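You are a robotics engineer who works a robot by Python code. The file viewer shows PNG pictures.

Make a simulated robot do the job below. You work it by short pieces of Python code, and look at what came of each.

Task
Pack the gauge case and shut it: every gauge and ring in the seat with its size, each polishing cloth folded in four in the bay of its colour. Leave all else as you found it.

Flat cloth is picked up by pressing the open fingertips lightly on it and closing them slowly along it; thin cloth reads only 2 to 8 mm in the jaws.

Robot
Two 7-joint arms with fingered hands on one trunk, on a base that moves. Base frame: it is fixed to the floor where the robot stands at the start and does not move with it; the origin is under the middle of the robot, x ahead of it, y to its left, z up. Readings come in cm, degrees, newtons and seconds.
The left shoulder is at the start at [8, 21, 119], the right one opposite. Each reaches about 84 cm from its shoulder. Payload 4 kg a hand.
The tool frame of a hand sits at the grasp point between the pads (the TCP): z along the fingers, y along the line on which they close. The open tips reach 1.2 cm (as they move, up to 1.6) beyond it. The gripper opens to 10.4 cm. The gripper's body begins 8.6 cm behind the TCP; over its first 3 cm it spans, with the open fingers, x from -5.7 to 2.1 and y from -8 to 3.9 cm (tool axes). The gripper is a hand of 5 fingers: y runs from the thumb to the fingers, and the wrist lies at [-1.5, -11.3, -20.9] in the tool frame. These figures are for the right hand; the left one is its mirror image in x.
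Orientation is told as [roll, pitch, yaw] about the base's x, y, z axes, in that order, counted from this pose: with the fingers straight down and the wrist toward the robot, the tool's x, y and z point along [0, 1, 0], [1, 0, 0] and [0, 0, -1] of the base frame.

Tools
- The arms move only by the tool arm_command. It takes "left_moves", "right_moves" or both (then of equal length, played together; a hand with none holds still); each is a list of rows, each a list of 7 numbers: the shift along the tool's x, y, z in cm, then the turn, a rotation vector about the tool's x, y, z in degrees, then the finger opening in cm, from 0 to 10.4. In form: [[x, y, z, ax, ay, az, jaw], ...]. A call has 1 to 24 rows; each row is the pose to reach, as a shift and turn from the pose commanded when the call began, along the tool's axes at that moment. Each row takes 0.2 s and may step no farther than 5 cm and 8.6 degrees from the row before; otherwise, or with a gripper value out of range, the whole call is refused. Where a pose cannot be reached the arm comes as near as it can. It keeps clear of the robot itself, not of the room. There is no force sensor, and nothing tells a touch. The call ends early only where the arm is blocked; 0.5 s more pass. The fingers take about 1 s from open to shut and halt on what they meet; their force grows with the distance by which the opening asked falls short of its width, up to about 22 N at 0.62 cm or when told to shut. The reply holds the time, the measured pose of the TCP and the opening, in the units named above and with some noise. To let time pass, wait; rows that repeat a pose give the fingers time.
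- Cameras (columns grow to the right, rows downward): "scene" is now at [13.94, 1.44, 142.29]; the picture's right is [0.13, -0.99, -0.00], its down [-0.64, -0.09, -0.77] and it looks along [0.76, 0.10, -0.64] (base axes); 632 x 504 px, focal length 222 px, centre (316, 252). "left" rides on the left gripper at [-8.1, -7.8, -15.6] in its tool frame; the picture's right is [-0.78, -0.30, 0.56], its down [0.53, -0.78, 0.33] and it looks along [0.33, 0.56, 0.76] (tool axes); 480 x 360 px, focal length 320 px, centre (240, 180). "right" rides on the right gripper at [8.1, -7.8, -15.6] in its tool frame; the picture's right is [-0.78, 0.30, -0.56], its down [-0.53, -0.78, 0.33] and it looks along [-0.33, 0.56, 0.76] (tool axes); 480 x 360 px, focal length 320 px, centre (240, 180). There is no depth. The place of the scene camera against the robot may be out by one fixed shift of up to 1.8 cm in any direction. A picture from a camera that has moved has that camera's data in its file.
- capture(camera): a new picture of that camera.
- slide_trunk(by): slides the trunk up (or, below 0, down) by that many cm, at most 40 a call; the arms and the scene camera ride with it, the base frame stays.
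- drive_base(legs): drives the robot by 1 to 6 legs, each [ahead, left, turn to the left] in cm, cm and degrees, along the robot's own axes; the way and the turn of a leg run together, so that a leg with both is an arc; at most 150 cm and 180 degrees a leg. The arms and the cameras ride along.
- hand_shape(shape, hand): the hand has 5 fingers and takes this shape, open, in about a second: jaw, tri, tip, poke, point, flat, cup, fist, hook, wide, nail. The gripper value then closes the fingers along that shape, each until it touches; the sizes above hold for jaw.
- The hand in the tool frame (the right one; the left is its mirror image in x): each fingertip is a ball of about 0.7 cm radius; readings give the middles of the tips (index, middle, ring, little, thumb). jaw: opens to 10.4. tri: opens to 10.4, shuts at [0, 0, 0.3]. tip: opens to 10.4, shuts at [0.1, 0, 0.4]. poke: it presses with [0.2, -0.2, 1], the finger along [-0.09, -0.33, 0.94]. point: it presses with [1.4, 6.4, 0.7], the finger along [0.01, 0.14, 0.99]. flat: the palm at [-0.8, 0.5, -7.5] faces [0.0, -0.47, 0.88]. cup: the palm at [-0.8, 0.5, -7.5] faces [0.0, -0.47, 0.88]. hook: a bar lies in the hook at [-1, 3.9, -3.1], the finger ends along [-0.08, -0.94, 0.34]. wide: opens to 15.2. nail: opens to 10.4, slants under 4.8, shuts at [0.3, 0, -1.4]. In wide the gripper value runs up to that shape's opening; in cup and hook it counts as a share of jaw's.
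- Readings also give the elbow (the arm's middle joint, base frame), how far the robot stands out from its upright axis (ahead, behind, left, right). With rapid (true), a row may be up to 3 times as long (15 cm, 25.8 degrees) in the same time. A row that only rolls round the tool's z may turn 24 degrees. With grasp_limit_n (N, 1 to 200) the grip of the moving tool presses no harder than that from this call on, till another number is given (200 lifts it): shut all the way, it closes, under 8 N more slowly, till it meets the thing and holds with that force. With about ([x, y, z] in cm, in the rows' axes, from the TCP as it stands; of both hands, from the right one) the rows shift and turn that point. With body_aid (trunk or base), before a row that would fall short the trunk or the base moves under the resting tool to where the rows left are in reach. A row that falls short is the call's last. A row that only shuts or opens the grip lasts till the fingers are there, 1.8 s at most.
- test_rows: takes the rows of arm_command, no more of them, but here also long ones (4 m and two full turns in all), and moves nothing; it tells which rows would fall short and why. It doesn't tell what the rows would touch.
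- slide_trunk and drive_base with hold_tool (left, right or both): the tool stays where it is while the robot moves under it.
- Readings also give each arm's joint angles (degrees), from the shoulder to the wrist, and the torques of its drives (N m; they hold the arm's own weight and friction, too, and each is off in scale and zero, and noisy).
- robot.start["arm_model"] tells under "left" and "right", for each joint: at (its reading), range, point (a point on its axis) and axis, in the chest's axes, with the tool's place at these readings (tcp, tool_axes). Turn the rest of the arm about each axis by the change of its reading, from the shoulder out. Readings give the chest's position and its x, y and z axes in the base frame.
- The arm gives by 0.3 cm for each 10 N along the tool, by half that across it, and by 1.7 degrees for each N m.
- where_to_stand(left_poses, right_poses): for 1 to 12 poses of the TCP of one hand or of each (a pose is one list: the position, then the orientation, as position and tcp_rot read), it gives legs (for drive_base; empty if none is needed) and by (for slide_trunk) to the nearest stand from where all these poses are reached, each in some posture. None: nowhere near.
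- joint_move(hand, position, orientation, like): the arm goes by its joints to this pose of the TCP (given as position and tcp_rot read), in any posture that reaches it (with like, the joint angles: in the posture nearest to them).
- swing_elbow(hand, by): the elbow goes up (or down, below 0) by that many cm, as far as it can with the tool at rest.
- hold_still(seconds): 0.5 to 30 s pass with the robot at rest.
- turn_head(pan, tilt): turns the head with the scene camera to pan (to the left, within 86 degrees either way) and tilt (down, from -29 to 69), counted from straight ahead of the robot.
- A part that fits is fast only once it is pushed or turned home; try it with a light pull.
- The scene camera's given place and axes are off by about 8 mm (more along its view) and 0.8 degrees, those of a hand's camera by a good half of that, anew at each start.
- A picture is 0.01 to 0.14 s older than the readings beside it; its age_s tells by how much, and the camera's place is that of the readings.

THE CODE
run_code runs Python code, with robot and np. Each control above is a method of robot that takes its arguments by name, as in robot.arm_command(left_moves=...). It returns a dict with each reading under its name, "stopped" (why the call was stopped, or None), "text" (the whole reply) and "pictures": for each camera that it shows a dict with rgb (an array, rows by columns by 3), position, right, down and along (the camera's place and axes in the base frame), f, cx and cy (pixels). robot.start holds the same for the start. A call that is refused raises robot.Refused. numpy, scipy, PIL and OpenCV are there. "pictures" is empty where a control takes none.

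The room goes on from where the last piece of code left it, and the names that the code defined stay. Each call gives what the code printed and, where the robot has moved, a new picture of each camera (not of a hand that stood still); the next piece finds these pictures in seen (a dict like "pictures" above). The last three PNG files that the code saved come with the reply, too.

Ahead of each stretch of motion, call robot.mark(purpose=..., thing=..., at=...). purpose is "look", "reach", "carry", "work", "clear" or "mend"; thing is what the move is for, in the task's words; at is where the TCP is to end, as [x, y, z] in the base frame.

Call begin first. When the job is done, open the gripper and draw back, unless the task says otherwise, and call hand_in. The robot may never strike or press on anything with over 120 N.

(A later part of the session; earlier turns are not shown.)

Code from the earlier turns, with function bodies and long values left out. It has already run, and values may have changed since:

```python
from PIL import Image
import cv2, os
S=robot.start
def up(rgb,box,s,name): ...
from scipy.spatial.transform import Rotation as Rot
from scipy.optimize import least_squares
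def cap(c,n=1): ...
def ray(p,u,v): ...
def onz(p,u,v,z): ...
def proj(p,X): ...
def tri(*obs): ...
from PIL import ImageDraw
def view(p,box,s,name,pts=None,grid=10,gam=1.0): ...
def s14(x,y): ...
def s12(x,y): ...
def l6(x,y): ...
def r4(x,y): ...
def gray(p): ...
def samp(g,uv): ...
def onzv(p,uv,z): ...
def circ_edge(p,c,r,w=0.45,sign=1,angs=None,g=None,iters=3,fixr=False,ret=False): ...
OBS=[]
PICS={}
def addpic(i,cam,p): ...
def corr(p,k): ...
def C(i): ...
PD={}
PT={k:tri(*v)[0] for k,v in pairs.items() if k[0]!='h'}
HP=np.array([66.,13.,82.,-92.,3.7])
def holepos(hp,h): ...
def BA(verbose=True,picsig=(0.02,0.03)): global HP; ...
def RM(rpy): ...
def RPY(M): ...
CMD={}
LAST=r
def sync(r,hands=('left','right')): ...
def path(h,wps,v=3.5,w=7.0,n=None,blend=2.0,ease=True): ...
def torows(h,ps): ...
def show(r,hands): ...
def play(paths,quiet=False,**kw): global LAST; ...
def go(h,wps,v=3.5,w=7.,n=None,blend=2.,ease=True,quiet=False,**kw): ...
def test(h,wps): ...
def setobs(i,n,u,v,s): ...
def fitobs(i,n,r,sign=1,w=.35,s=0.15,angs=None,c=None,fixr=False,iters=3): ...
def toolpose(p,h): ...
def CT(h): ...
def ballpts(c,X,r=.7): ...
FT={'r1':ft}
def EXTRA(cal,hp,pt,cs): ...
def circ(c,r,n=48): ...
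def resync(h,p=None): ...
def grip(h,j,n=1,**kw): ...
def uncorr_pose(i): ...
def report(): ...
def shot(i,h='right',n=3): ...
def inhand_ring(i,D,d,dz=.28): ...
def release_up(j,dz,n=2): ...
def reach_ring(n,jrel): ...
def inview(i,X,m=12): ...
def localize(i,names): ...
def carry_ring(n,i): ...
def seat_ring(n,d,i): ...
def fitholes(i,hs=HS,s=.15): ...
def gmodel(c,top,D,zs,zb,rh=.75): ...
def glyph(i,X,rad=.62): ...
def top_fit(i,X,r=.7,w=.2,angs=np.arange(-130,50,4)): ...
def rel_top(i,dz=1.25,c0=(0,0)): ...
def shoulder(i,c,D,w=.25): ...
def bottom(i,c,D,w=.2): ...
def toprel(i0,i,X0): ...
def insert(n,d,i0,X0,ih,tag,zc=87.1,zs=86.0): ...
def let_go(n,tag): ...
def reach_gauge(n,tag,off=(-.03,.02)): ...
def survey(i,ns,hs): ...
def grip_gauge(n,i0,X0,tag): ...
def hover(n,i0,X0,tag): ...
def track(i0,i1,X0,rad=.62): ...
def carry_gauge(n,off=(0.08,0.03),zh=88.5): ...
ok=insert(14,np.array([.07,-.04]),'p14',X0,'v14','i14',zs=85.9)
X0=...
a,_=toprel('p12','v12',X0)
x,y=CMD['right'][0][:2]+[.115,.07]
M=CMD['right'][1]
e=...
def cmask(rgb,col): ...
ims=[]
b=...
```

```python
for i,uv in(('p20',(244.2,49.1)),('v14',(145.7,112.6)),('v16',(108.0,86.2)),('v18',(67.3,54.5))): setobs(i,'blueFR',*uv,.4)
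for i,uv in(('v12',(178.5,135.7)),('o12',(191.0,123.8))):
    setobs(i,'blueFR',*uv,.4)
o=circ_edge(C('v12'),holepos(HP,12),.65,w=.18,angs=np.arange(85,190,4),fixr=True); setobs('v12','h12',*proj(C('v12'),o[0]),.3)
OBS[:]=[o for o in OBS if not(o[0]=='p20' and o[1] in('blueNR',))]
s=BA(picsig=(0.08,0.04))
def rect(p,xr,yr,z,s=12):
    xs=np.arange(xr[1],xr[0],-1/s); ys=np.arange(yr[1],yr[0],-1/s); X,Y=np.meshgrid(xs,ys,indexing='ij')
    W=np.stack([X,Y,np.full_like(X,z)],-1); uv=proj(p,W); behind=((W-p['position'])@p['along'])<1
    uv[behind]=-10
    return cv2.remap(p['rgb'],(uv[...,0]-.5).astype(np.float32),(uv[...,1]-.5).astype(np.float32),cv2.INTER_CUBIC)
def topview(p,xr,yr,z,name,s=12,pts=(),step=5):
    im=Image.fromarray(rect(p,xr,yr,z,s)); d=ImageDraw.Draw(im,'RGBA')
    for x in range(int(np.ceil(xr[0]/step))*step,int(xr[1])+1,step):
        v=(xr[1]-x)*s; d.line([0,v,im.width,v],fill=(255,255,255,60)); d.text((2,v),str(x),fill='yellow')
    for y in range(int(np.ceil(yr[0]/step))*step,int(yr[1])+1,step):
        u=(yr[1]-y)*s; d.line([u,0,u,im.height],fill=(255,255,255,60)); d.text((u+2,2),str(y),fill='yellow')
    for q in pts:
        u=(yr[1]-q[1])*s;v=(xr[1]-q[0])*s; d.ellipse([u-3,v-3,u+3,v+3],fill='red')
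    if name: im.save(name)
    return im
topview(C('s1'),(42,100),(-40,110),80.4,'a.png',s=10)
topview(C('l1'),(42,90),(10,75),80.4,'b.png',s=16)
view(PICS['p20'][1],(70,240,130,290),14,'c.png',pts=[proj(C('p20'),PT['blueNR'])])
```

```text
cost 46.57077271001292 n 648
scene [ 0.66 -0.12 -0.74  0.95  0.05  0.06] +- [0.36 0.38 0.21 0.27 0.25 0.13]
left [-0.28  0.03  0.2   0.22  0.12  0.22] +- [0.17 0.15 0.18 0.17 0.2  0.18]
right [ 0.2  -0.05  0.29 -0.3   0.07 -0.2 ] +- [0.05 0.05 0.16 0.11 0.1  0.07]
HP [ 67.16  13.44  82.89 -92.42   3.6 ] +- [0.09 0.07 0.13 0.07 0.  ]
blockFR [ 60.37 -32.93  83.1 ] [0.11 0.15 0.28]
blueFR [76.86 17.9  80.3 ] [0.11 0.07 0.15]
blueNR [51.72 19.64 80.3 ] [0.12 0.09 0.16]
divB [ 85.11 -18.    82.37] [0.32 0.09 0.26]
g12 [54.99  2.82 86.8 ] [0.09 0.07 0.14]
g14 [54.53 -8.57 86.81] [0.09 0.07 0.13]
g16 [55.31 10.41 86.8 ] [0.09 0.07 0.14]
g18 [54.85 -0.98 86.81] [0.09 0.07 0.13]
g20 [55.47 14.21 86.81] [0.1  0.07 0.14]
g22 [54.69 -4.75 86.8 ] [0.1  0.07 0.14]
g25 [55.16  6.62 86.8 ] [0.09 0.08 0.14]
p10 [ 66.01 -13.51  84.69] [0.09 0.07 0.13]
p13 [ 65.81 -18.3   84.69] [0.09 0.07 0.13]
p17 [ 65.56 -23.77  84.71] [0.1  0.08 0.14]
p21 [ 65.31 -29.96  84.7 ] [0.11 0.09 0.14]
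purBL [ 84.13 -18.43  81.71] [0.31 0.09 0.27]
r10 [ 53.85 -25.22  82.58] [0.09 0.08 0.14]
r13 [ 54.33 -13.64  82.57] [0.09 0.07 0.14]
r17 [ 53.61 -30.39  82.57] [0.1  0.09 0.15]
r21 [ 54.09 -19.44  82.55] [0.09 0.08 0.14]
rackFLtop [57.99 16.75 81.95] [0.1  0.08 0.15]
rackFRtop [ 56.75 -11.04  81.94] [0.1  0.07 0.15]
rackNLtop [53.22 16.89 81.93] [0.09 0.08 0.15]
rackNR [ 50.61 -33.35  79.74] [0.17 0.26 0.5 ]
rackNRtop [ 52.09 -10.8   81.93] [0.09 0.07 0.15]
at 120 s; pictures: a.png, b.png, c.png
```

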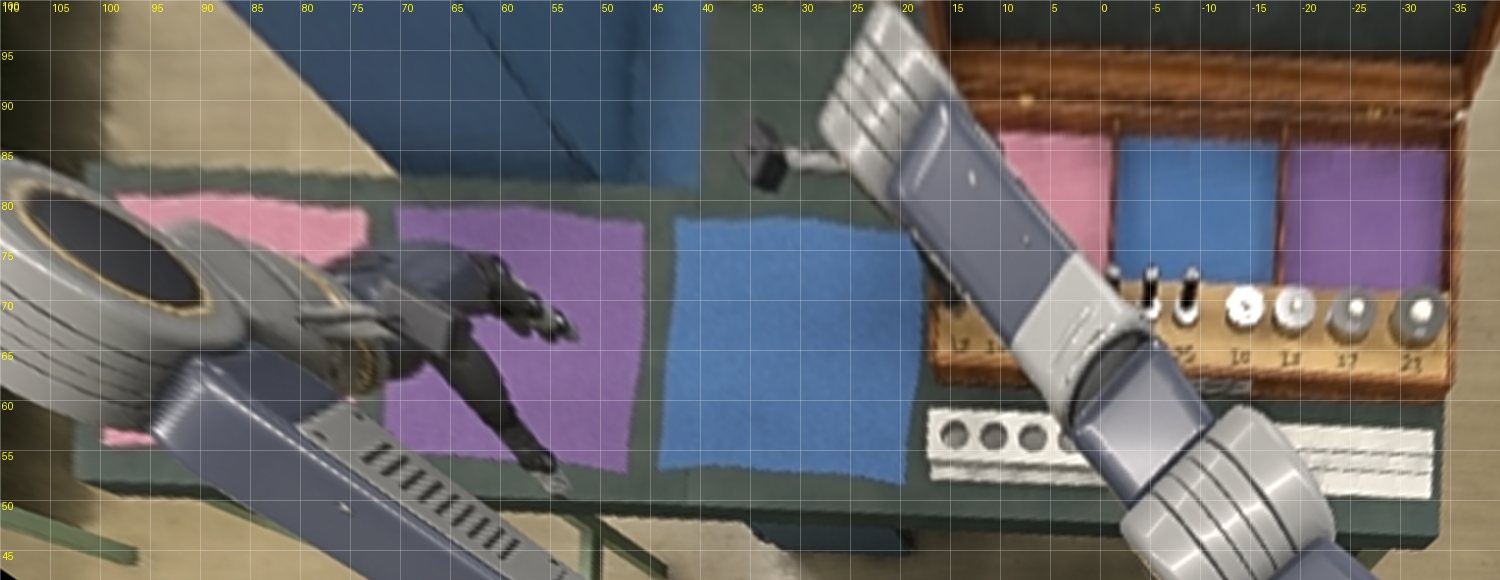

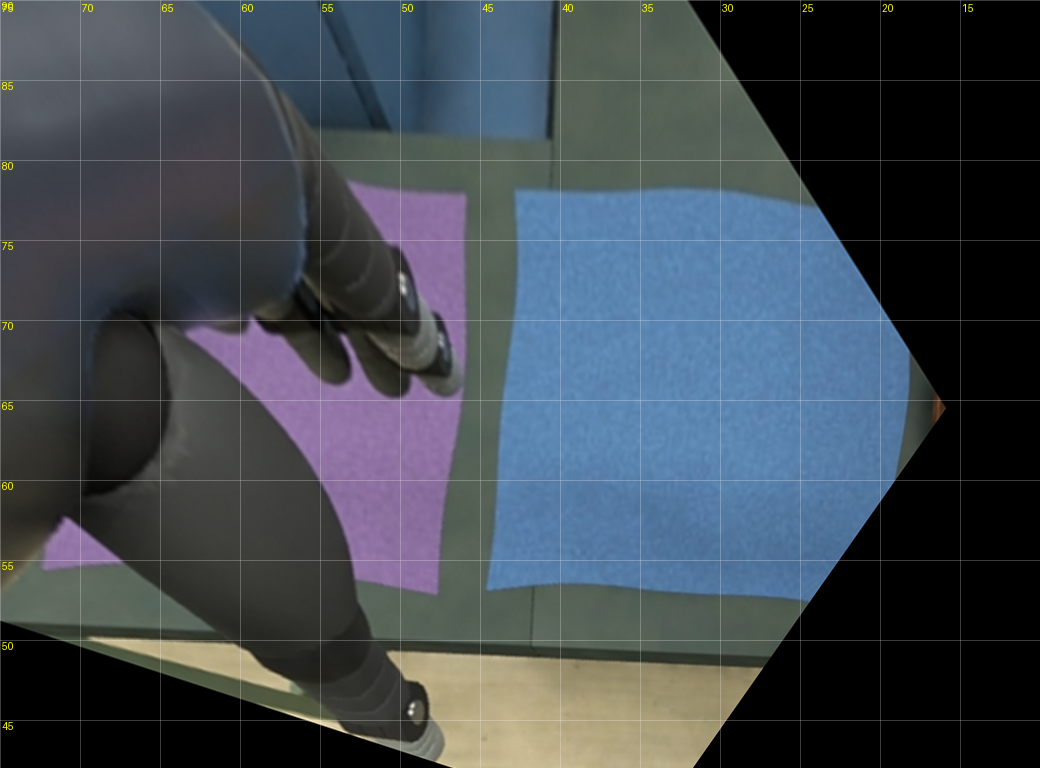

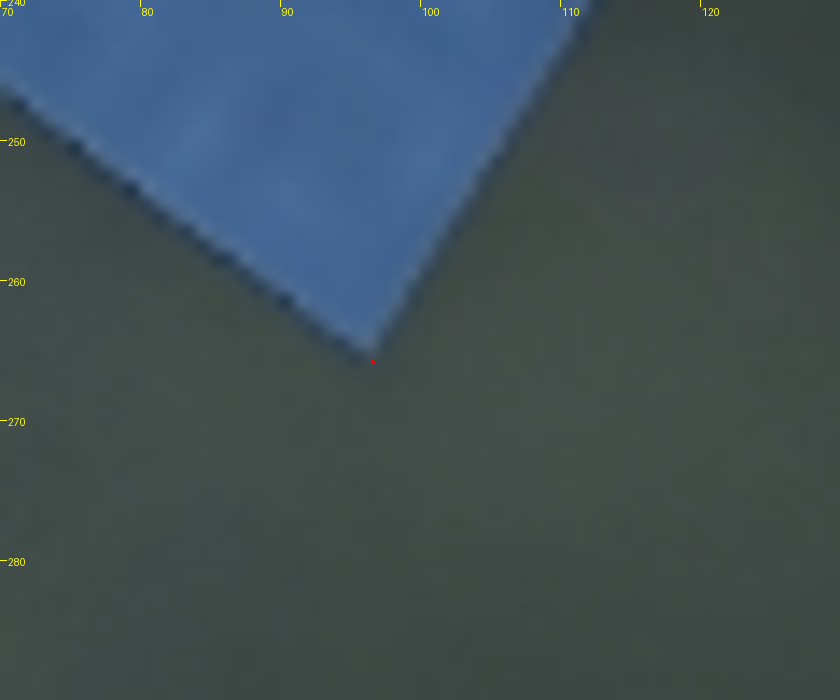

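```python
c0=C('s0');c1=C('s1')
view(PICS['s0'][1],(40,280,470,504),3.3,'a.png',grid=20)
view(PICS['s1'][1],(100,70,470,290),4,'b.png',grid=20)
for uv in((388,428),(184,342),(140,362),(228,339),(267,346),(316,474)): print(uv,onz(c0,*uv,0))
# cabinet front-right vertical edge from scene and left camera
def vline(obs):
    A=[];b=[]
    for p,u,v in obs:
        o,d=ray(p,u,v); n=np.array([-d[1],d[0]]);n/=np.linalg.norm(n); A.append(n);b.append(n@o[:2])
    return np.linalg.lstsq(np.array(A),np.array(b),rcond=None)
print(vline([(C('l1'),100+10/3.5,168/3.5),(C('l1'),100+300/3.5,367/3.5),(c0,40+915/5,220+170/5),(c0,40+862/5,220+20/5)]))
print(robot.where_to_stand(left_poses=[[65.5,41.5,81.2,0,0,-13],[65.5,41.5,95,0,0,-13],[54,42,83,0,-25,-13]],right_poses=[[64.5,20.5,81.2,0,0,7],[64.5,20.5,95,0,0,7],[53,21,83,0,-25,7]])['text'])
print(robot.where_to_stand(right_poses=[[77.5,-3,95,0,0,88],[77.5,-14,84,0,-25,88]])['text'])
```

```text
(388, 428) [ 50.11 -31.81   0.  ]
(184, 342) [ 79.87 100.4    0.  ]
(140, 362) [ 63.68 120.14   0.  ]
(228, 339) [85.93 71.65  0.  ]
(267, 346) [84.61 43.5   0.  ]
(316, 474) [28.43  2.79  0.  ]
(array([83.36, 51.8 ]), array([0.15]), np.int32(2), array([1.99, 0.22]))
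legs: [[7.5, 15.0, 0.0]]
by: 0.0
legs: [[30.0, 0.0, 0.0]]
by: 0.0
at 120 s; pictures: scene, a.png, b.png
```

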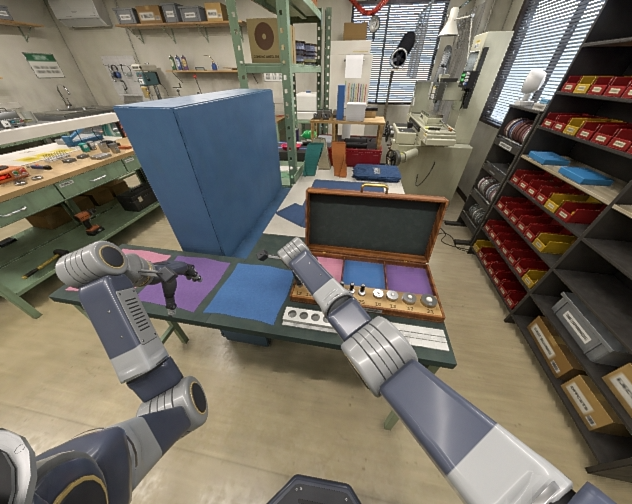

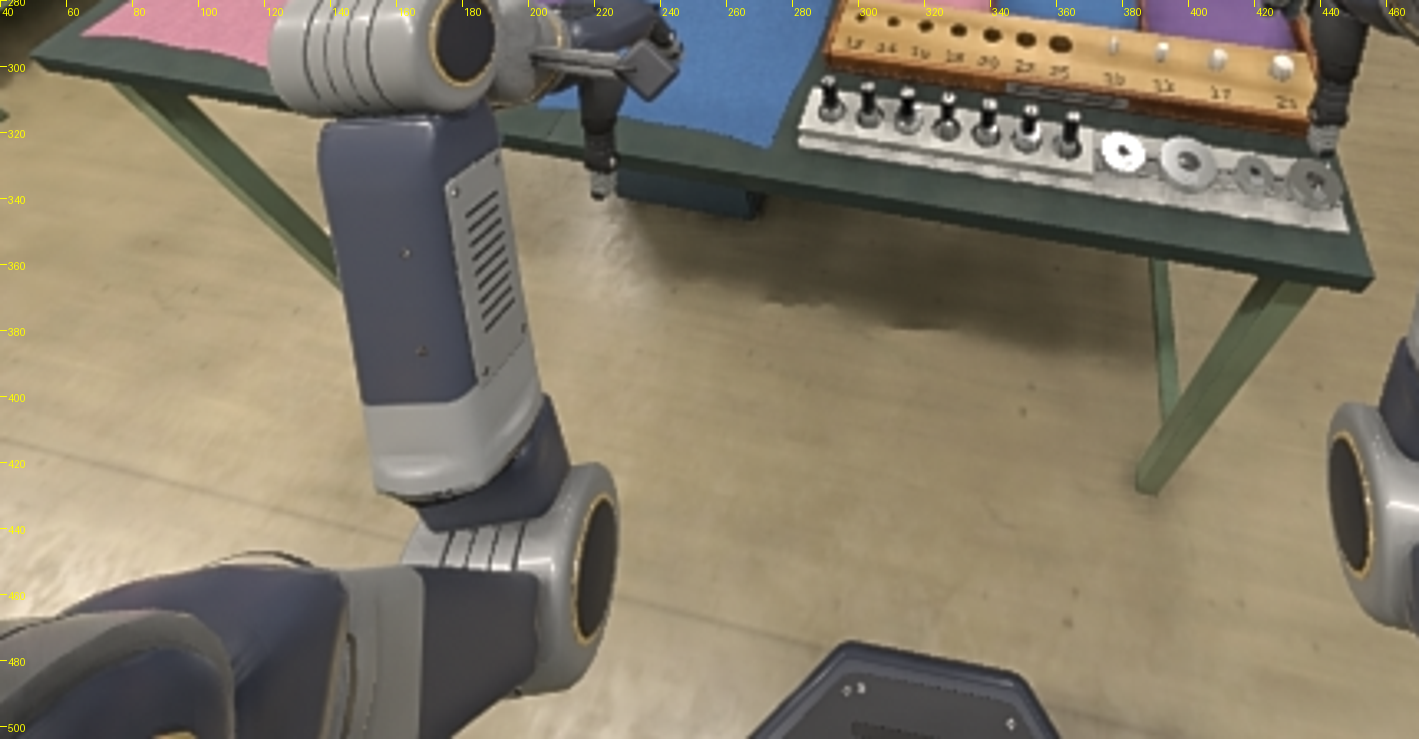

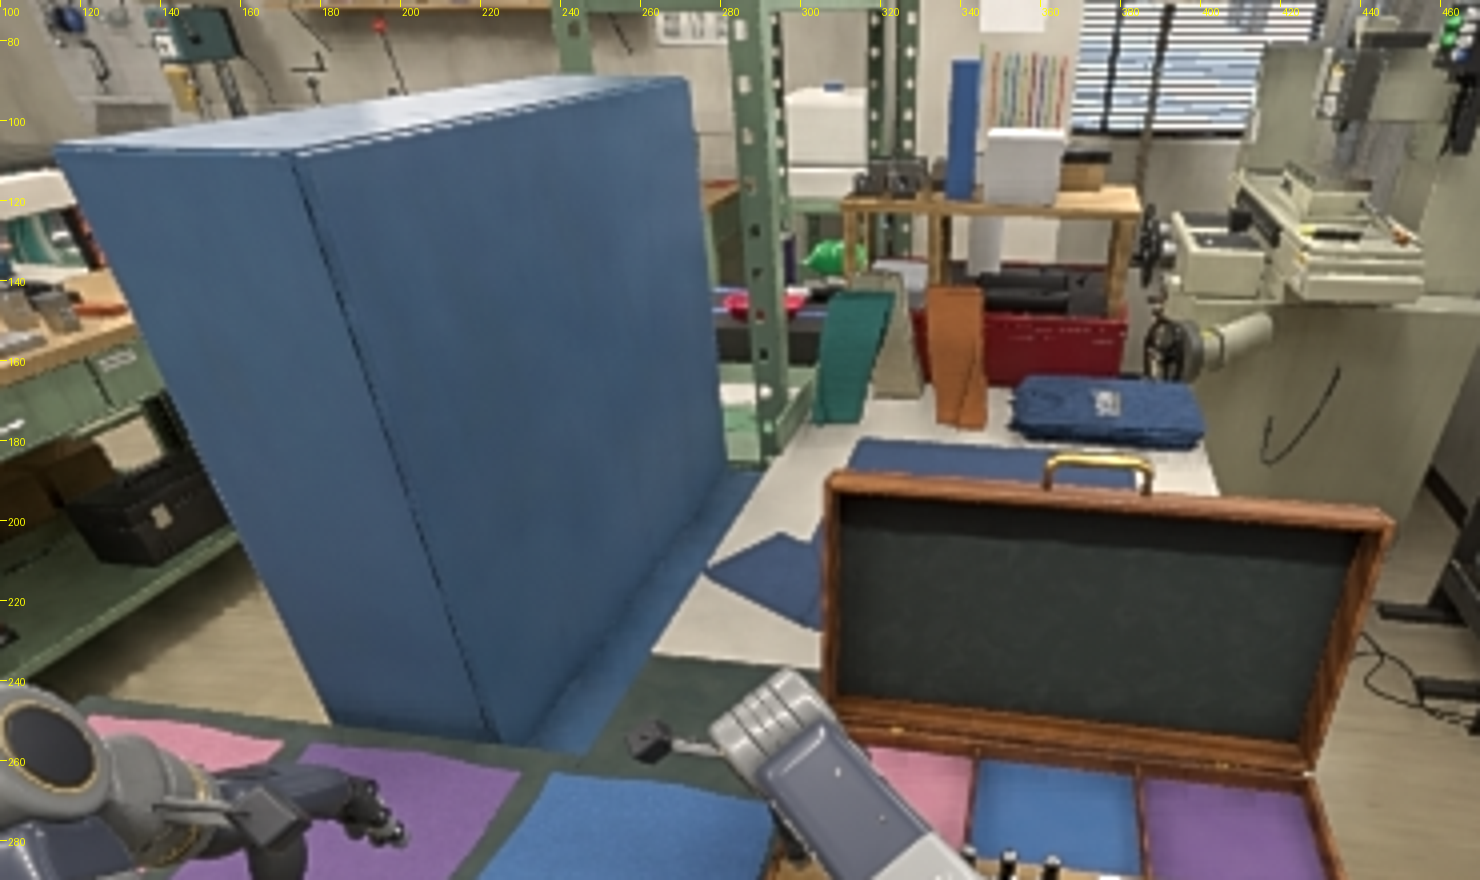

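```python
AM=S['arm_model']
def fk(h,q):
    m=AM[h]; Rr=np.eye(3); t=np.zeros(3); P=[]
    for a,p,d in zip(m['axis'],m['point'],np.radians(np.array(q)-m['at'])):
        a=np.array(a)/np.linalg.norm(a); p=np.array(p); P.append(Rr@p+t)
        Rj=Rot.from_rotvec(a*d).as_matrix(); t=Rr@(p-Rj@p)+t; Rr=Rr@Rj
    return Rr@np.array(m['tcp'])+t,Rr@np.array(m['tool_axes']).T,np.array(P)
def ik(h,pos,M,base=(0,0,0),trunk=0,q0=None,margin=3):
    Rb=Rot.from_euler('z',base[2],degrees=True).as_matrix(); p=Rb.T@(np.array(pos,float)-[base[0],base[1],0])-[0.3,0,118.9+trunk]; M=Rb.T@(M if np.ndim(M)==2 else RM(M))
    rg=np.array(AM[h]['range']); q0=np.array(AM[h]['at']) if q0 is None else np.array(q0,float)
    lo,hi=rg[:,0]+margin,rg[:,1]-margin; q0=np.clip(q0,lo+.1,hi-.1)
    def f(q):
        t,Mr,_=fk(h,q); return np.r_[t-p,Rot.from_matrix(Mr@M.T).as_rotvec()*30,(q-q0)*.0015]
    s=least_squares(f,q0,bounds=(lo,hi)); e=np.linalg.norm(s.fun[:6])
    P=fk(h,s.x)[2]+[0.3,0,118.9+trunk]; P=P@Rb.T+[base[0],base[1],0]
    return e,s.x,P
print(fk('right',LAST['right_joint angles'])[0]+[.3,0,118.9],LAST['right_position'],LAST['chest position'])
def RT(yaw,tilt):  # yaw about the vertical, then fingers tipped toward the hand's own "ahead"
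    return RM([0,-tilt,yaw])
for base,tr in(((18,5,0),0),((22,5,0),0),((22,5,0),6),((22,0,0),6),((22,12,0),0),((18,5,20),0),((20,10,25),0),((20,10,25),5)):
    print(base,tr)
    for pos,M in(([77.5,-3,95],RT(88,0)),([77.5,-13,84],RT(88,25)),([77.5,-13,95],RT(88,0)),([77.5,-5,84],RT(88,-35))):
        e,q,P=ik('right',pos,M,base,tr); print('   ',pos,round(e,2),q.round(0),'elbow',P[3].round(0))
```

```text
[66.92 13.26 86.22] [67.1, 13.39, 85.98] [0.45, 0.17, 118.96]
(18, 5, 0) 0
    [77.5, -3, 95] 0.0 [  -0.   62.   -3.   50.   41. -104.  -73.] elbow [ 52. -16. 103.]
    [77.5, -13, 84] 0.0 [  15.   60.   15.   19.   45.  -99. -109.] elbow [ 50. -22. 102.]
    [77.5, -13, 95] 0.0 [  10.   63.   -2.   47.   41. -110.  -82.] elbow [ 51. -20. 104.]
    [77.5, -5, 84] 0.0 [ -8.  61. -19.  35.  19. -95. -68.] elbow [ 51. -13. 103.]
(22, 5, 0) 0
    [77.5, -3, 95] 0.0 [   1.   54.   -6.   64.   44. -109.  -67.] elbow [ 53. -17. 100.]
    [77.5, -13, 84] 0.0 [  15.   48.   11.   40.   52. -106. -102.] elbow [ 50. -21.  97.]
    [77.5, -13, 95] 0.0 [  17.   56.  -13.   62.   53. -112.  -74.] elbow [ 53. -23. 101.]
    [77.5, -5, 84] 0.0 [  -5.   53.  -24.   52.   21. -101.  -63.] elbow [ 53. -15. 100.]
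(22, 5, 0) 6
    [77.5, -3, 95] 0.0 [   2.   49.   -7.   62.   43. -102.  -72.] elbow [ 51. -17. 104.]
    [77.5, -13, 84] 0.0 [  15.   49.   13.   26.   48.  -99. -112.] elbow [ 51. -21. 104.]
    [77.5, -13, 95] 0.0 [  12.   50.   -5.   59.   43. -109.  -83.] elbow [ 51. -21. 104.]
    [77.5, -5, 84] 0.0 [ -6.  50. -23.  45.  19. -92. -65.] elbow [ 52. -14. 104.]
(22, 0, 0) 6
    [77.5, -3, 95] 0.0 [ -4.  49.  -8.  60.  43. -98. -68.] elbow [ 52. -20. 104.]
    [77.5, -13, 84] 0.0 [   9.   45.   12.   33.   51.  -96. -107.] elbow [ 50. -24. 102.]
    [77.5, -13, 95] 0.0 [   7.   49.   -6.   61.   43. -106.  -77.] elbow [ 51. -24. 104.]
    [77.5, -5, 84] 0.0 [-13.  53. -21.  39.  19. -89. -61.] elbow [ 53. -16. 106.]
(22, 12, 0) 0
    [77.5, -3, 95] 0.0 [  11.   55.   -9.   63.   48. -112.  -72.] elbow [ 53. -14. 100.]
    [77.5, -13, 84] 0.0 [  23.   56.   12.   27.   46. -109. -110.] elbow [ 52. -18. 100.]
    [77.5, -13, 95] 0.0 [  28.   60.  -21.   56.   60. -112.  -80.] elbow [ 52. -21. 102.]
    [77.5, -5, 84] 0.0 [   4.   51.  -25.   57.   22. -103.  -70.] elbow [ 52. -11.  99.]
(18, 5, 20) 0
    [77.5, -3, 95] 0.0 [  30.   50.  -12.   72.   51. -112.  -66.] elbow [ 54. -16.  98.]
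    [77.5, -13, 84] 0.0 [  39.   45.   12.   44.   50. -112. -103.] elbow [ 52. -18.  97.]
    [77.5, -13, 95] 0.0 [  49.   55.  -26.   68.   64. -112.  -73.] elbow [ 53. -24. 100.]
    [77.5, -5, 84] 0.0 [  20.   46.  -22.   64.   18. -107.  -67.] elbow [ 53. -13.  97.]
(20, 10, 25) 0
    [77.5, -3, 95] 0.0 [  55.   49.  -29.   80.   66. -112.  -64.] elbow [ 55. -17.  98.]
    [77.5, -13, 84] 0.0 [  64.   46.  -16.   45.   70. -112. -103.] elbow [ 52. -19.  97.]
    [77.5, -13, 95] 0.0 [  70.   57.  -38.   71.   76. -112.  -75.] elbow [ 52. -24. 101.]
    [77.5, -5, 84] 0.0 [  35.   39.  -23.   77.   17. -112.  -73.] elbow [53. -9. 94.]
(20, 10, 25) 5
    [77.5, -3, 95] 0.0 [  49.   42.  -19.   78.   55. -112.  -73.] elbow [ 53. -14. 100.]
    [77.5, -13, 84] 0.0 [  55.   45.    6.   35.   49. -112. -115.] elbow [ 54. -15. 101.]
    [77.5, -13, 95] 0.0 [  66.   49.  -31.   69.   65. -112.  -82.] elbow [ 52. -21. 103.]
    [77.5, -5, 84] 0.0 [  33.   34.  -20.   72.   14. -104.  -76.] elbow [51. -9. 98.]
at 120 s; pictures: none, as the robot has not moved
```

```python
p=CMD['right'][0].copy()
robot.mark(purpose='reach',thing='blue polishing cloth',at=[64.5,20.5,81.2])
r=robot.hand_shape(shape='tri',hand='left'); LAST=r; print(r['left_fingertips'],r['left_grip_width'])
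pr=path('right',[([p[0]-.3,p[1],90],None,3.4),([63,15,92.5],[0,0,7],4.6)],v=2.5)
pl=path('left',[([65.3,41.5,92.5],[0,0,-13],4.6)],v=3.2)
n=max(len(pr),len(pl))
pr=path('right',[([p[0]-.3,p[1],90],None,3.4),([63,15,92.5],[0,0,7],4.6)],n=n,blend=1.2); pl=path('left',[([65.3,41.5,92.5],[0,0,-13],4.6)],n=n)
r=play({'right':pr,'left':pl})
shot('r30');shot('l30','left'); FT['l30']=np.array(r['left_fingertips'])
r=robot.drive_base(legs=[[20,31,0]],hold_tool='both'); LAST=r; print(r['text'])
```

```text
[[-0.96, 5.84, 0.39], [0.94, 5.88, 0.41], [2.59, -0.84, -5.19], [3.72, -0.94, -5.7], [0.03, -5.92, 0.13]] 10.19
right [62.76, 14.95, 92.68] [-0.1, -0.1, 7.0] w 4.54 | cmd [63.  15.  92.5] [0. 0. 7.] q [-30.7, 64.6, -18.7, 41.8, -4.5, -74.1, 36.6]
left [65.12, 41.43, 92.58] [-0.1, 0.0, -13.1] w 4.67 | cmd [65.3 41.5 92.5] [  0.   0. -13.] q [24.6, 58.9, 7.7, 51.1, 18.1, -81.9, -41.4]
r30 cam-cmd [-0.09 -0.09  0.13] read-cmd [-0.24 -0.05  0.18] [-0.09 -0.13  7.12]
l30 cam-cmd [-0.13 -0.03 -0.14] read-cmd [-0.18 -0.07  0.08] [ -0.09  -0.02 -13.2 ]
clock: 130.4
left_position: [65.1, 41.55, 92.62]
left_tcp_rot: [-0.1, 0.0, -13.1]
left_grip_width: 4.58
left_shape: tri
left_fingertips: [[-0.85, 3.04, 0.46], [0.93, 3.08, 0.37], [2.51, -0.63, -5.53], [3.68, -0.79, -6.06], [-0.01, -3.04, 0.25]]
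left_joint angles: [-8.0, 20.0, -6.7, 117.9, 1.2, -100.6, 2.6]
left_joint torques: [-0.59, 7.83, 0.12, 4.42, -0.15, 0.75, 0.07]
left_elbow: [36.35, 51.24, 89.94]
right_position: [62.8, 14.93, 92.67]
right_tcp_rot: [0.0, -0.1, 6.9]
right_grip_width: 4.54
right_shape: tri
right_fingertips: [[0.89, 3.0, 0.41], [-0.85, 2.95, 0.38], [-2.49, -0.77, -5.58], [-3.7, -0.75, -6.17], [-0.05, -3.13, 0.31]]
right_joint angles: [5.8, 14.9, -11.5, 125.0, 3.4, -102.4, 1.2]
right_joint torques: [-0.86, 7.68, 0.65, 5.41, -0.08, 0.7, 0.13]
right_elbow: [33.91, 8.71, 89.32]
trunk travel left (down, up): [-56.5, 27.5]
robot x, y, heading: [20.23, 30.79, 0.1]
stands out: [51.9, 27.0, 28.3, 28.0]
chest position: [20.25, 31.16, 119.06]
chest axes: [[1.0, -0.0009, -0.0023], [0.0009, 1.0, -0.0002], [0.0023, 0.0002, 1.0]]
head pan, tilt: [7.7, 39.8]
at 130 s; pictures: scene, right, left
```

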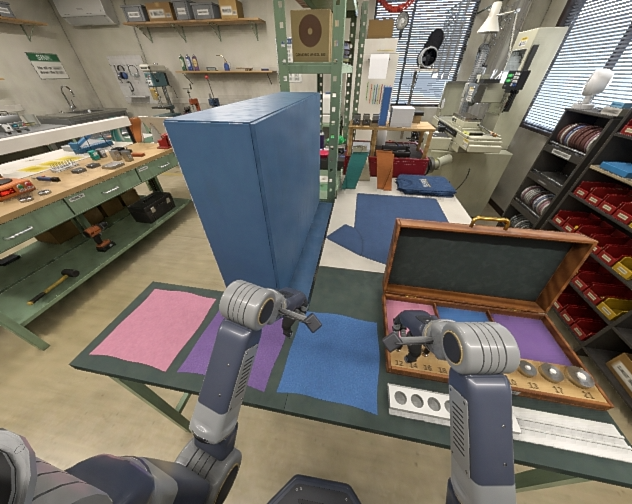

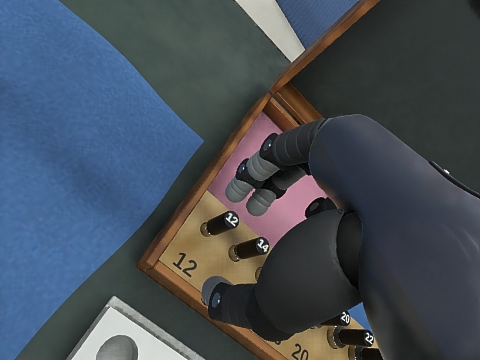

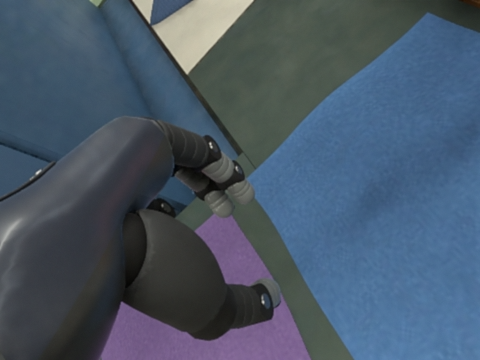

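```python
r=robot.slide_trunk(by=5,hold_tool='both'); LAST=r; show(r,('left','right')); print(r['chest position'])
shot('r31');shot('l31','left'); addpic('s2','scene',cap('scene',5)); PD['s2']=np.zeros(6)
fl=(np.array(r['left_fingertips'])+FT['l30'])/2
pts=sum([ballpts(CT('left'),fl[k],.8 if k==4 else .7) for k in(0,1,4)],[])
view(PICS['l31'][1],(190,150,310,330),7,'a.png',pts=pts,gam=.75); print([proj(CT('left'),fl[k]) for k in(0,1,4)],proj(C('l31'),PT['blueFR']))
view(PICS['l31'][1],(400,0,460,50),12,'b.png',pts=[proj(C('l31'),PT['blueFR'])])
topview(C('s2'),(42,100),(-40,110),80.3,'c.png',s=10);
```

```text
left [65.27, 41.49, 92.61] [-0.1, 0.0, -13.1] w 4.59 | cmd [65.3 41.5 92.5] [  0.   0. -13.] q [-7.9, 12.0, -6.6, 114.8, 0.3, -89.6, 1.9]
right [62.76, 14.98, 92.69] [0.0, 0.0, 6.9] w 4.54 | cmd [63.  15.  92.5] [0. 0. 7.] q [7.3, 5.8, -12.6, 121.8, 2.1, -90.3, -0.8]
[20.24, 31.15, 123.89]
r31 cam-cmd [-0.18 -0.12  0.17] read-cmd [-0.24 -0.02  0.19] [-0.1  -0.1   6.95]
l31 cam-cmd [ 0.02 -0.05  0.19] read-cmd [-0.03 -0.01  0.11] [  0.08  -0.14 -13.07]
[array([244.91, 193.1 ]), array([222.8 , 206.45]), array([265.61, 290.37])] [428.01  11.46]
at 132 s; pictures: scene, a.png, b.png, c.png
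```

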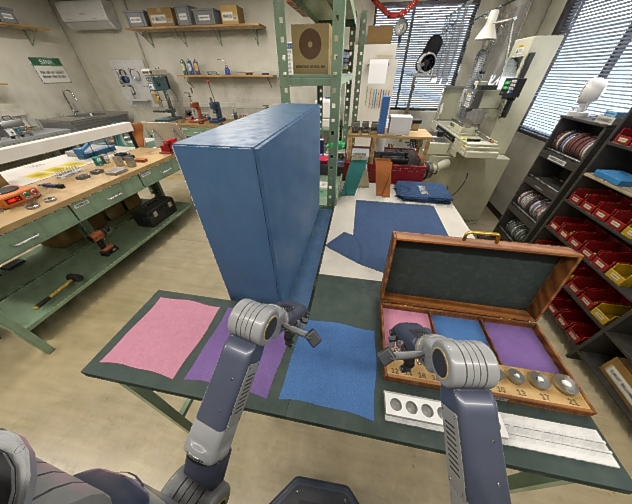

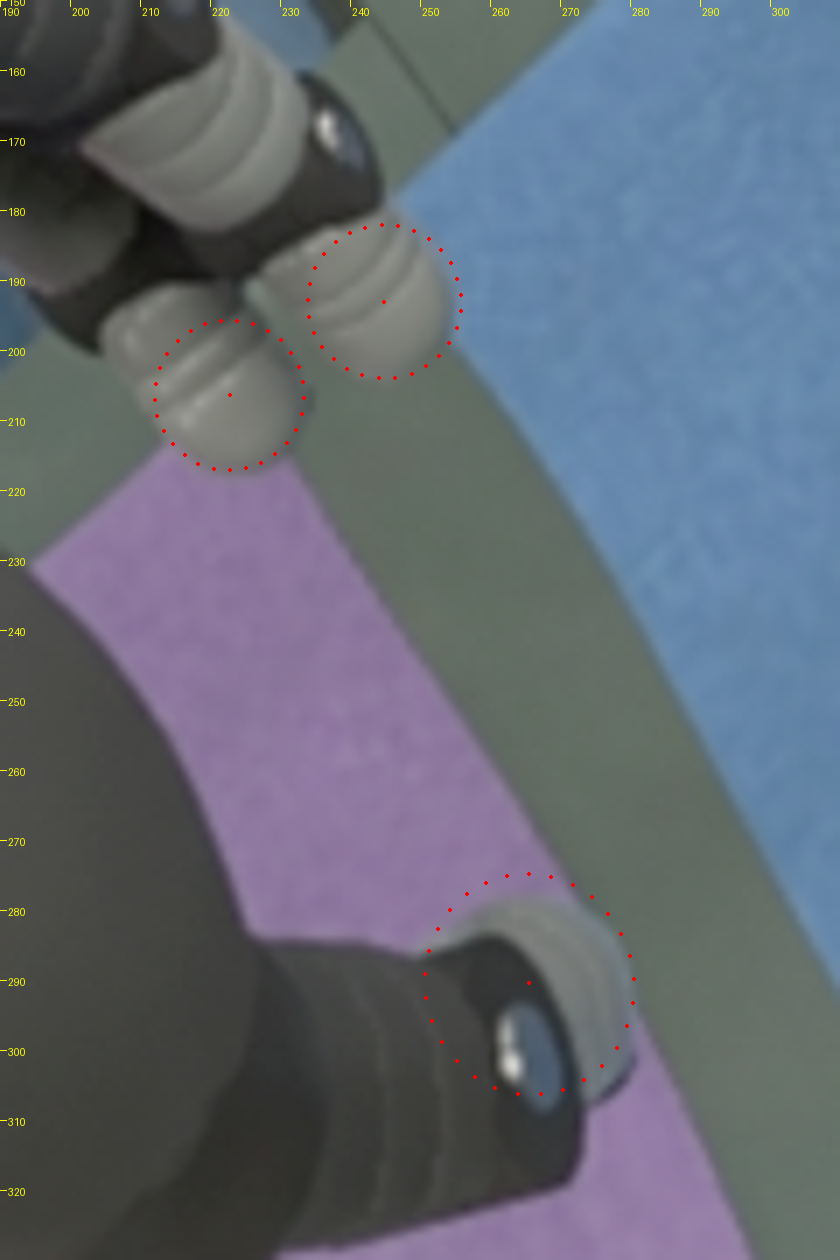

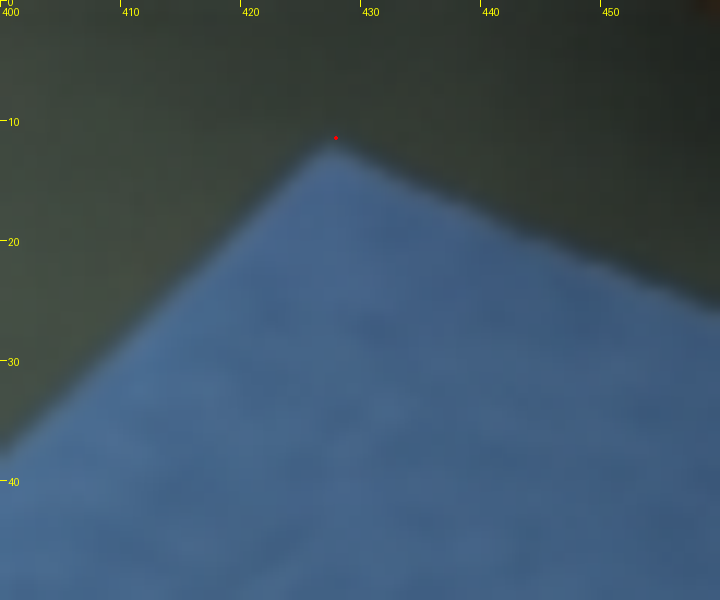

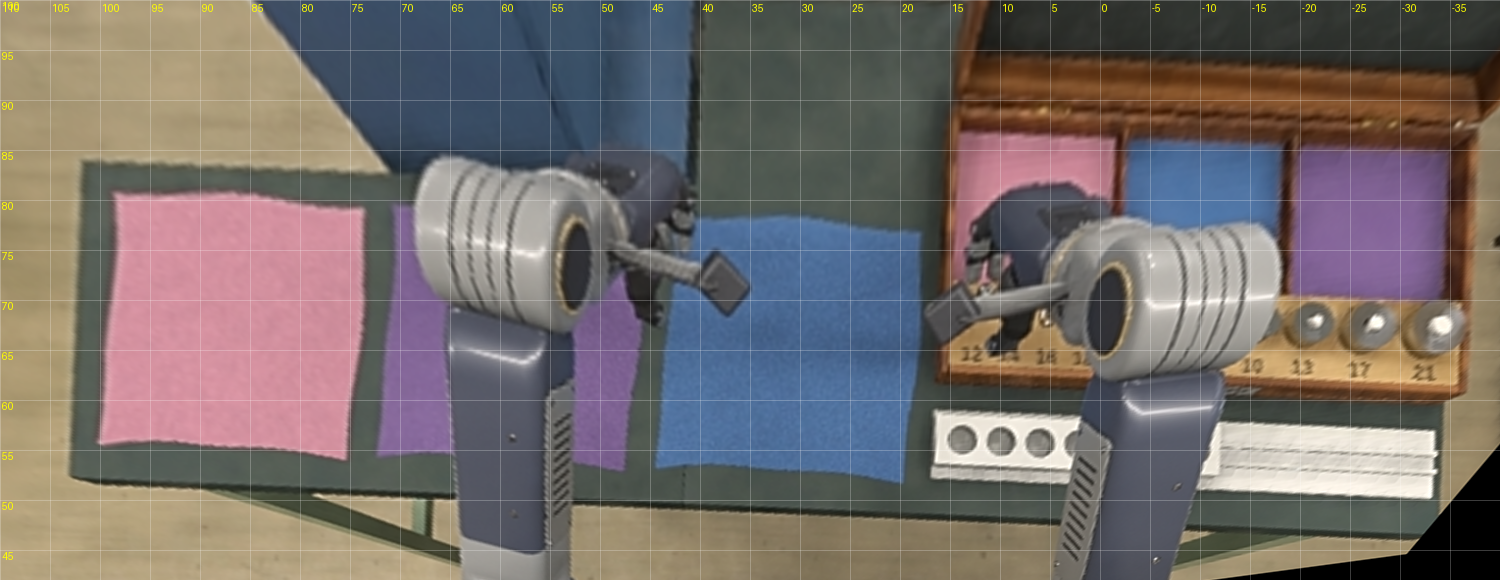

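```python
def both(wr,wl,v=3.,w=7.,blend=2.,ease=True,**kw):
    n=max(len(path('right',wr,v,w,None,blend,ease)),len(path('left',wl,v,w,None,blend,ease)))
    return play({'right':path('right',wr,v,w,n,blend,ease),'left':path('left',wl,v,w,n,blend,ease)},**kw)
def tq(r,hs=('right','left')):
    for h in hs: print(h,'tq',r[h+'_joint torques'],'tips',[r[h+'_fingertips'][k] for k in(0,1,4)])
PR=np.array([64.5,20.6,81.1]);PL=np.array([65.85,41.2,81.1])
robot.mark(purpose='reach',thing='blue polishing cloth',at=list(PR))
r=both([(PR+[0,0,8],None,4.2),(PR+[0,0,.9],None,4.2)],[(PL+[0,0,.9],None,4.2)],v=2.8,grasp_limit_n=200); tq(r)
r=both([(PR,None,4.2)],[(PL,None,4.2)],v=.35,ease=False); tq(r)
shot('r32');shot('l32','left')
view(PICS['r32'][1],(140,130,340,330),4,'a.png');view(PICS['l32'][1],(140,130,340,330),4,'b.png')
```

```text
right [64.3, 20.71, 82.25] [0.0, -0.1, 6.9] w 4.26 | cmd [64.5 20.6 82. ] [0. 0. 7.] q [0.9, -0.8, -17.6, 105.0, -6.5, -67.6, 10.0]
left [65.77, 41.29, 82.11] [-0.1, -0.1, -13.1] w 4.21 | cmd [65.85 41.2  82.  ] [  0.   0. -13.] q [-7.6, 2.2, -6.6, 102.2, -0.5, -67.2, 1.3]
right tq [-1.17, 7.03, 0.07, 7.56, -0.25, 0.74, 0.16] tips [[0.88, 2.78, 0.37], [-0.86, 2.8, 0.29], [0.03, -2.9, 0.3]]
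left tq [-0.18, 6.08, 0.34, 6.31, -0.01, 0.76, 0.0] tips [[-0.89, 2.8, 0.35], [0.85, 2.85, 0.36], [0.09, -2.87, 0.36]]
right [64.32, 20.56, 81.38] [0.0, -0.1, 6.9] w 4.26 | cmd [64.5 20.6 81.1] [0. 0. 7.] q [0.9, -1.2, -17.5, 103.6, -6.7, -65.7, 10.1]
left [65.65, 41.44, 81.22] [-0.1, -0.1, -13.1] w 4.21 | cmd [65.85 41.2  81.1 ] [  0.   0. -13.] q [-7.5, 1.5, -6.6, 101.0, -0.4, -65.4, 1.1]
right tq [-1.44, 6.21, -0.13, 7.25, -0.36, 0.82, 0.15] tips [[0.88, 2.78, 0.37], [-0.86, 2.8, 0.29], [0.03, -2.9, 0.3]]
left tq [-0.18, 5.0, 0.28, 6.42, -0.17, 0.74, 0.01] tips [[-0.89, 2.8, 0.35], [0.85, 2.85, 0.36], [0.09, -2.87, 0.36]]
r32 cam-cmd [-0.04 -0.03  0.3 ] read-cmd [-0.18 -0.04  0.28] [-0.13 -0.14  6.99]
l32 cam-cmd [-0.11  0.06  0.09] read-cmd [-0.2   0.24  0.12] [ -0.01  -0.11 -13.2 ]
at 135 s; pictures: scene, right, left, a.png, b.png
```

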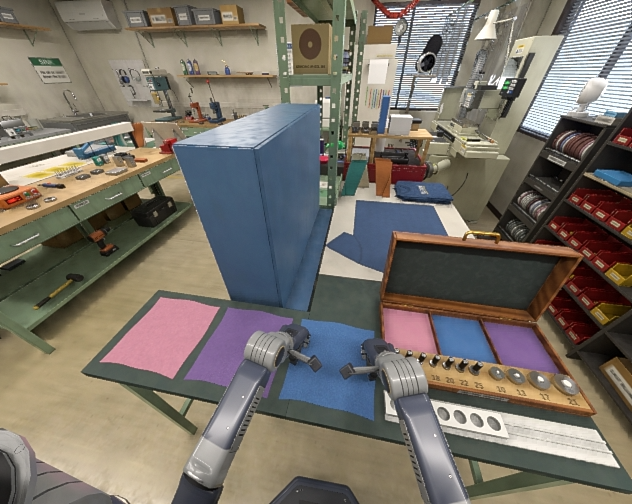

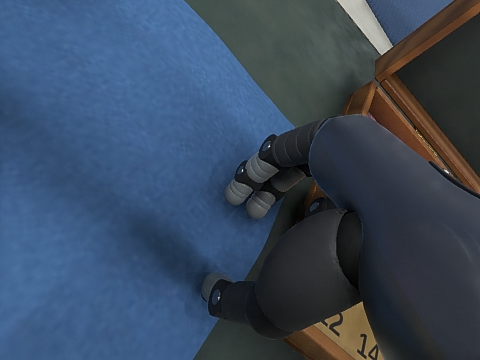

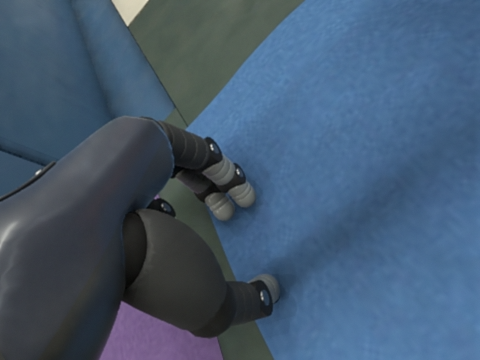

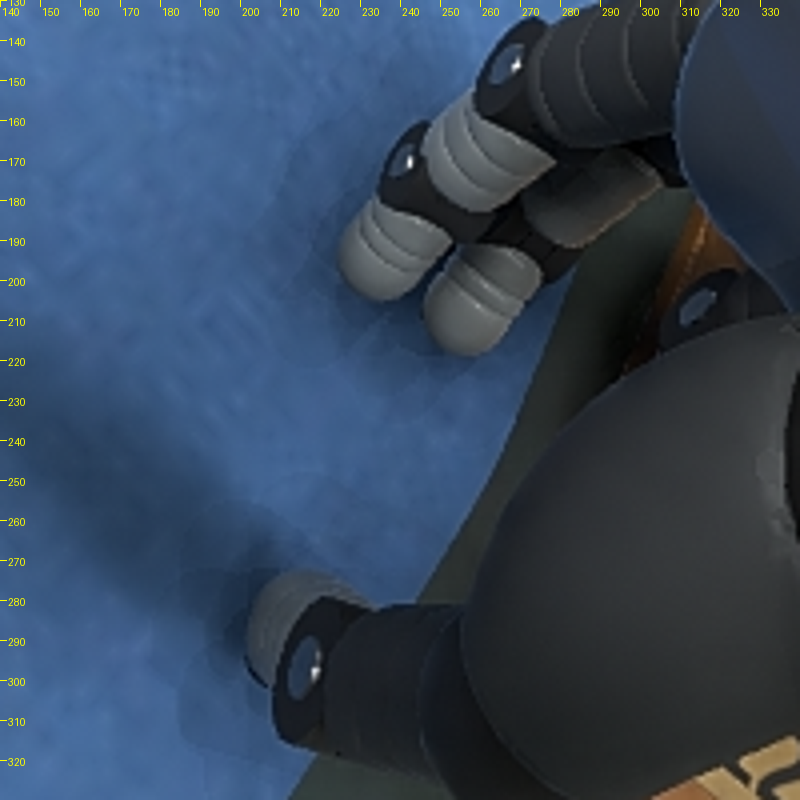

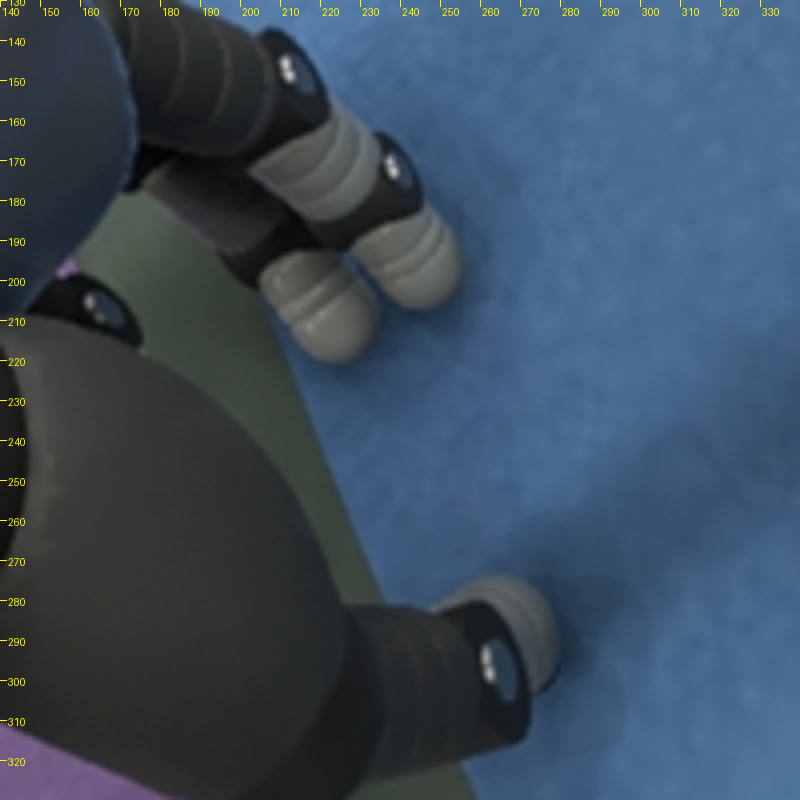

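```python
r=both([(PR-[0,0,.42],None,4.2)],[(PL-[0,0,.28],None,4.2)],v=.25,ease=False); tq(r)
shot('r33');shot('l33','left')
view(PICS['r33'][1],(140,130,340,330),4,'a.png');view(PICS['l33'][1],(140,130,340,330),4,'b.png')
```

```text
right [64.32, 20.64, 81.13] [-0.1, -0.3, 7.0] w 4.27 | cmd [64.5  20.6  80.68] [0. 0. 7.] q [0.9, -1.2, -17.5, 103.2, -6.7, -65.2, 10.2]
left [65.65, 41.41, 81.19] [-0.1, -0.3, -13.1] w 4.2 | cmd [65.85 41.2  80.82] [  0.   0. -13.] q [-7.5, 1.5, -6.6, 100.8, -0.5, -65.0, 1.2]
right tq [-1.06, 4.85, 0.17, 3.96, -0.12, 0.05, 0.09] tips [[0.88, 2.78, 0.37], [-0.86, 2.8, 0.29], [0.03, -2.9, 0.3]]
left tq [-0.49, 4.26, 0.23, 4.31, -0.08, 0.21, 0.02] tips [[-0.89, 2.8, 0.35], [0.85, 2.85, 0.36], [0.09, -2.87, 0.36]]
r33 cam-cmd [-0.01  0.01  0.48] read-cmd [-0.18  0.04  0.45] [-0.08 -0.37  7.14]
l33 cam-cmd [0.04 0.03 0.46] read-cmd [-0.2   0.21  0.37] [ -0.03  -0.45 -13.06]
at 136 s; pictures: scene, a.png, b.png
```

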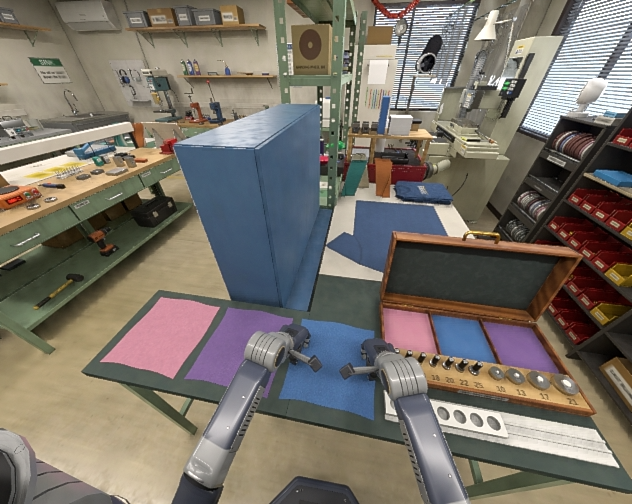

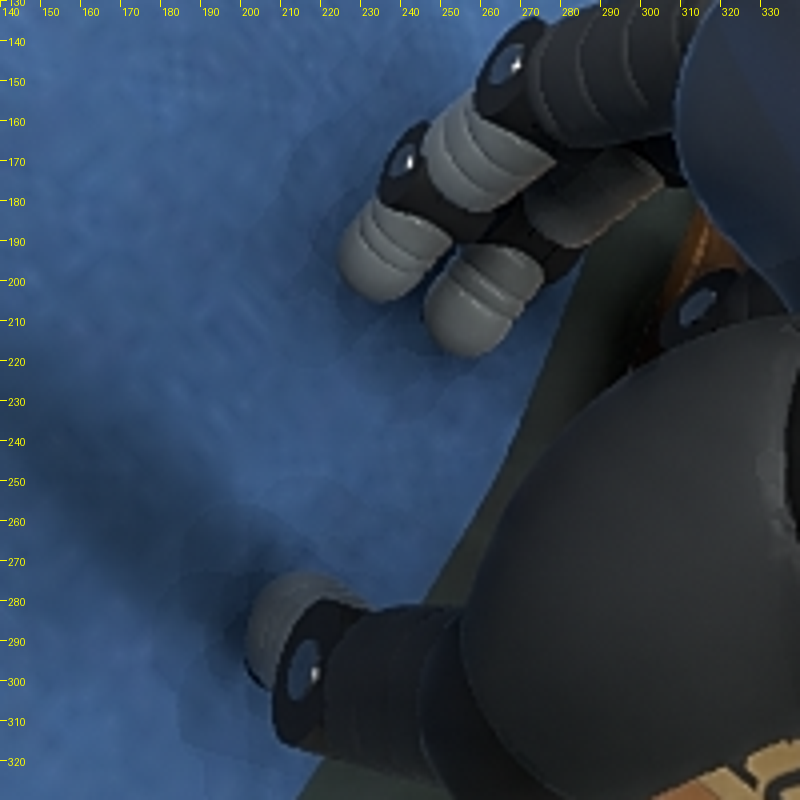

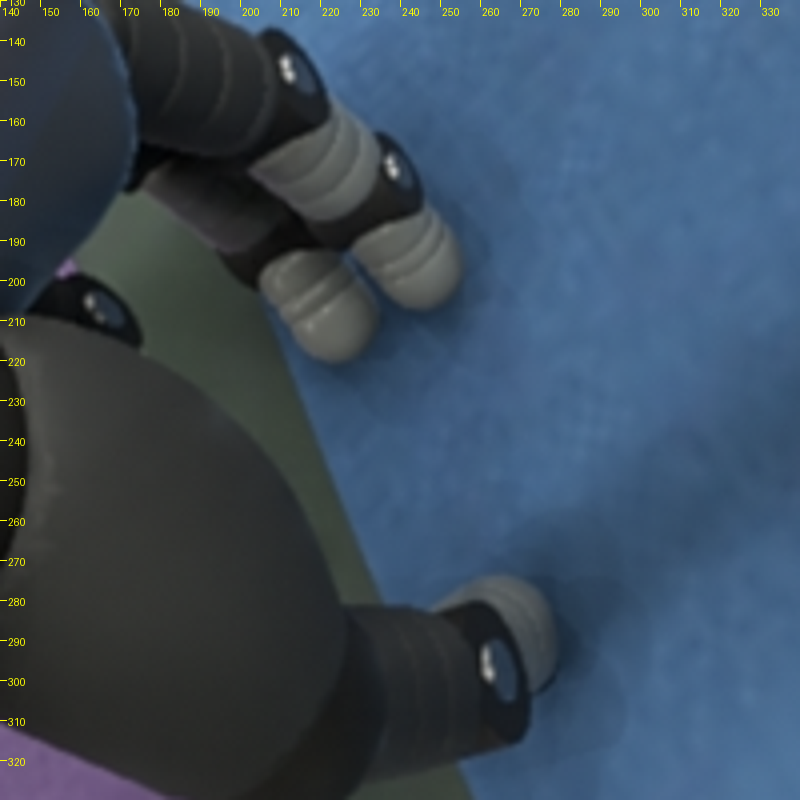

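```python
def close_slow(hs,j0,step=.42,**kw):
    js=list(np.arange(j0-step,0.3,-step))+[0,0]
    return play({h:[(CMD[h][0],CMD[h][1],float(j)) for j in js] for h in hs},**kw)
robot.mark(purpose='work',thing='blue polishing cloth',at=[64.5,20.6,93])
r=close_slow(('right','left'),4.2); tq(r)
shot('r34');shot('l34','left')
view(PICS['r34'][1],(100,100,360,360),4,'a.png');view(PICS['l34'][1],(120,100,380,360),4,'b.png')
view(cap('scene',4),(260,300,420,430),6,'c.png')
```

```text
right [64.5, 20.49, 81.23] [0.0, -0.5, 6.9] w 0.0 | cmd [64.5  20.6  80.68] [0. 0. 7.] q [0.9, -1.5, -17.4, 103.4, -6.8, -64.8, 10.2]
left [65.74, 41.35, 81.17] [-0.1, -0.2, -13.1] w 0.0 | cmd [65.85 41.2  80.82] [  0.   0. -13.] q [-7.5, 1.6, -6.6, 100.6, -0.5, -64.9, 1.2]
right tq [-1.47, 3.33, -0.69, 4.3, 0.16, -0.28, 0.09] tips [[0.8, 1.04, 0.4], [-1.08, -0.75, -0.15], [0.13, 0.55, 0.08]]
left tq [-0.57, 3.69, -0.22, 4.75, 0.0, -0.06, 0.03] tips [[-0.87, 0.08, 0.4], [1.04, 0.18, 0.27], [-0.01, -0.11, 0.2]]
r34 cam-cmd [0.07 0.02 0.42] read-cmd [ 0.   -0.11  0.55] [ 0.01 -0.71  6.94]
l34 cam-cmd [0.07 0.16 0.4 ] read-cmd [-0.11  0.15  0.35] [  0.05  -0.31 -13.08]
at 143 s; pictures: scene, right, left, a.png, b.png, c.png
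```

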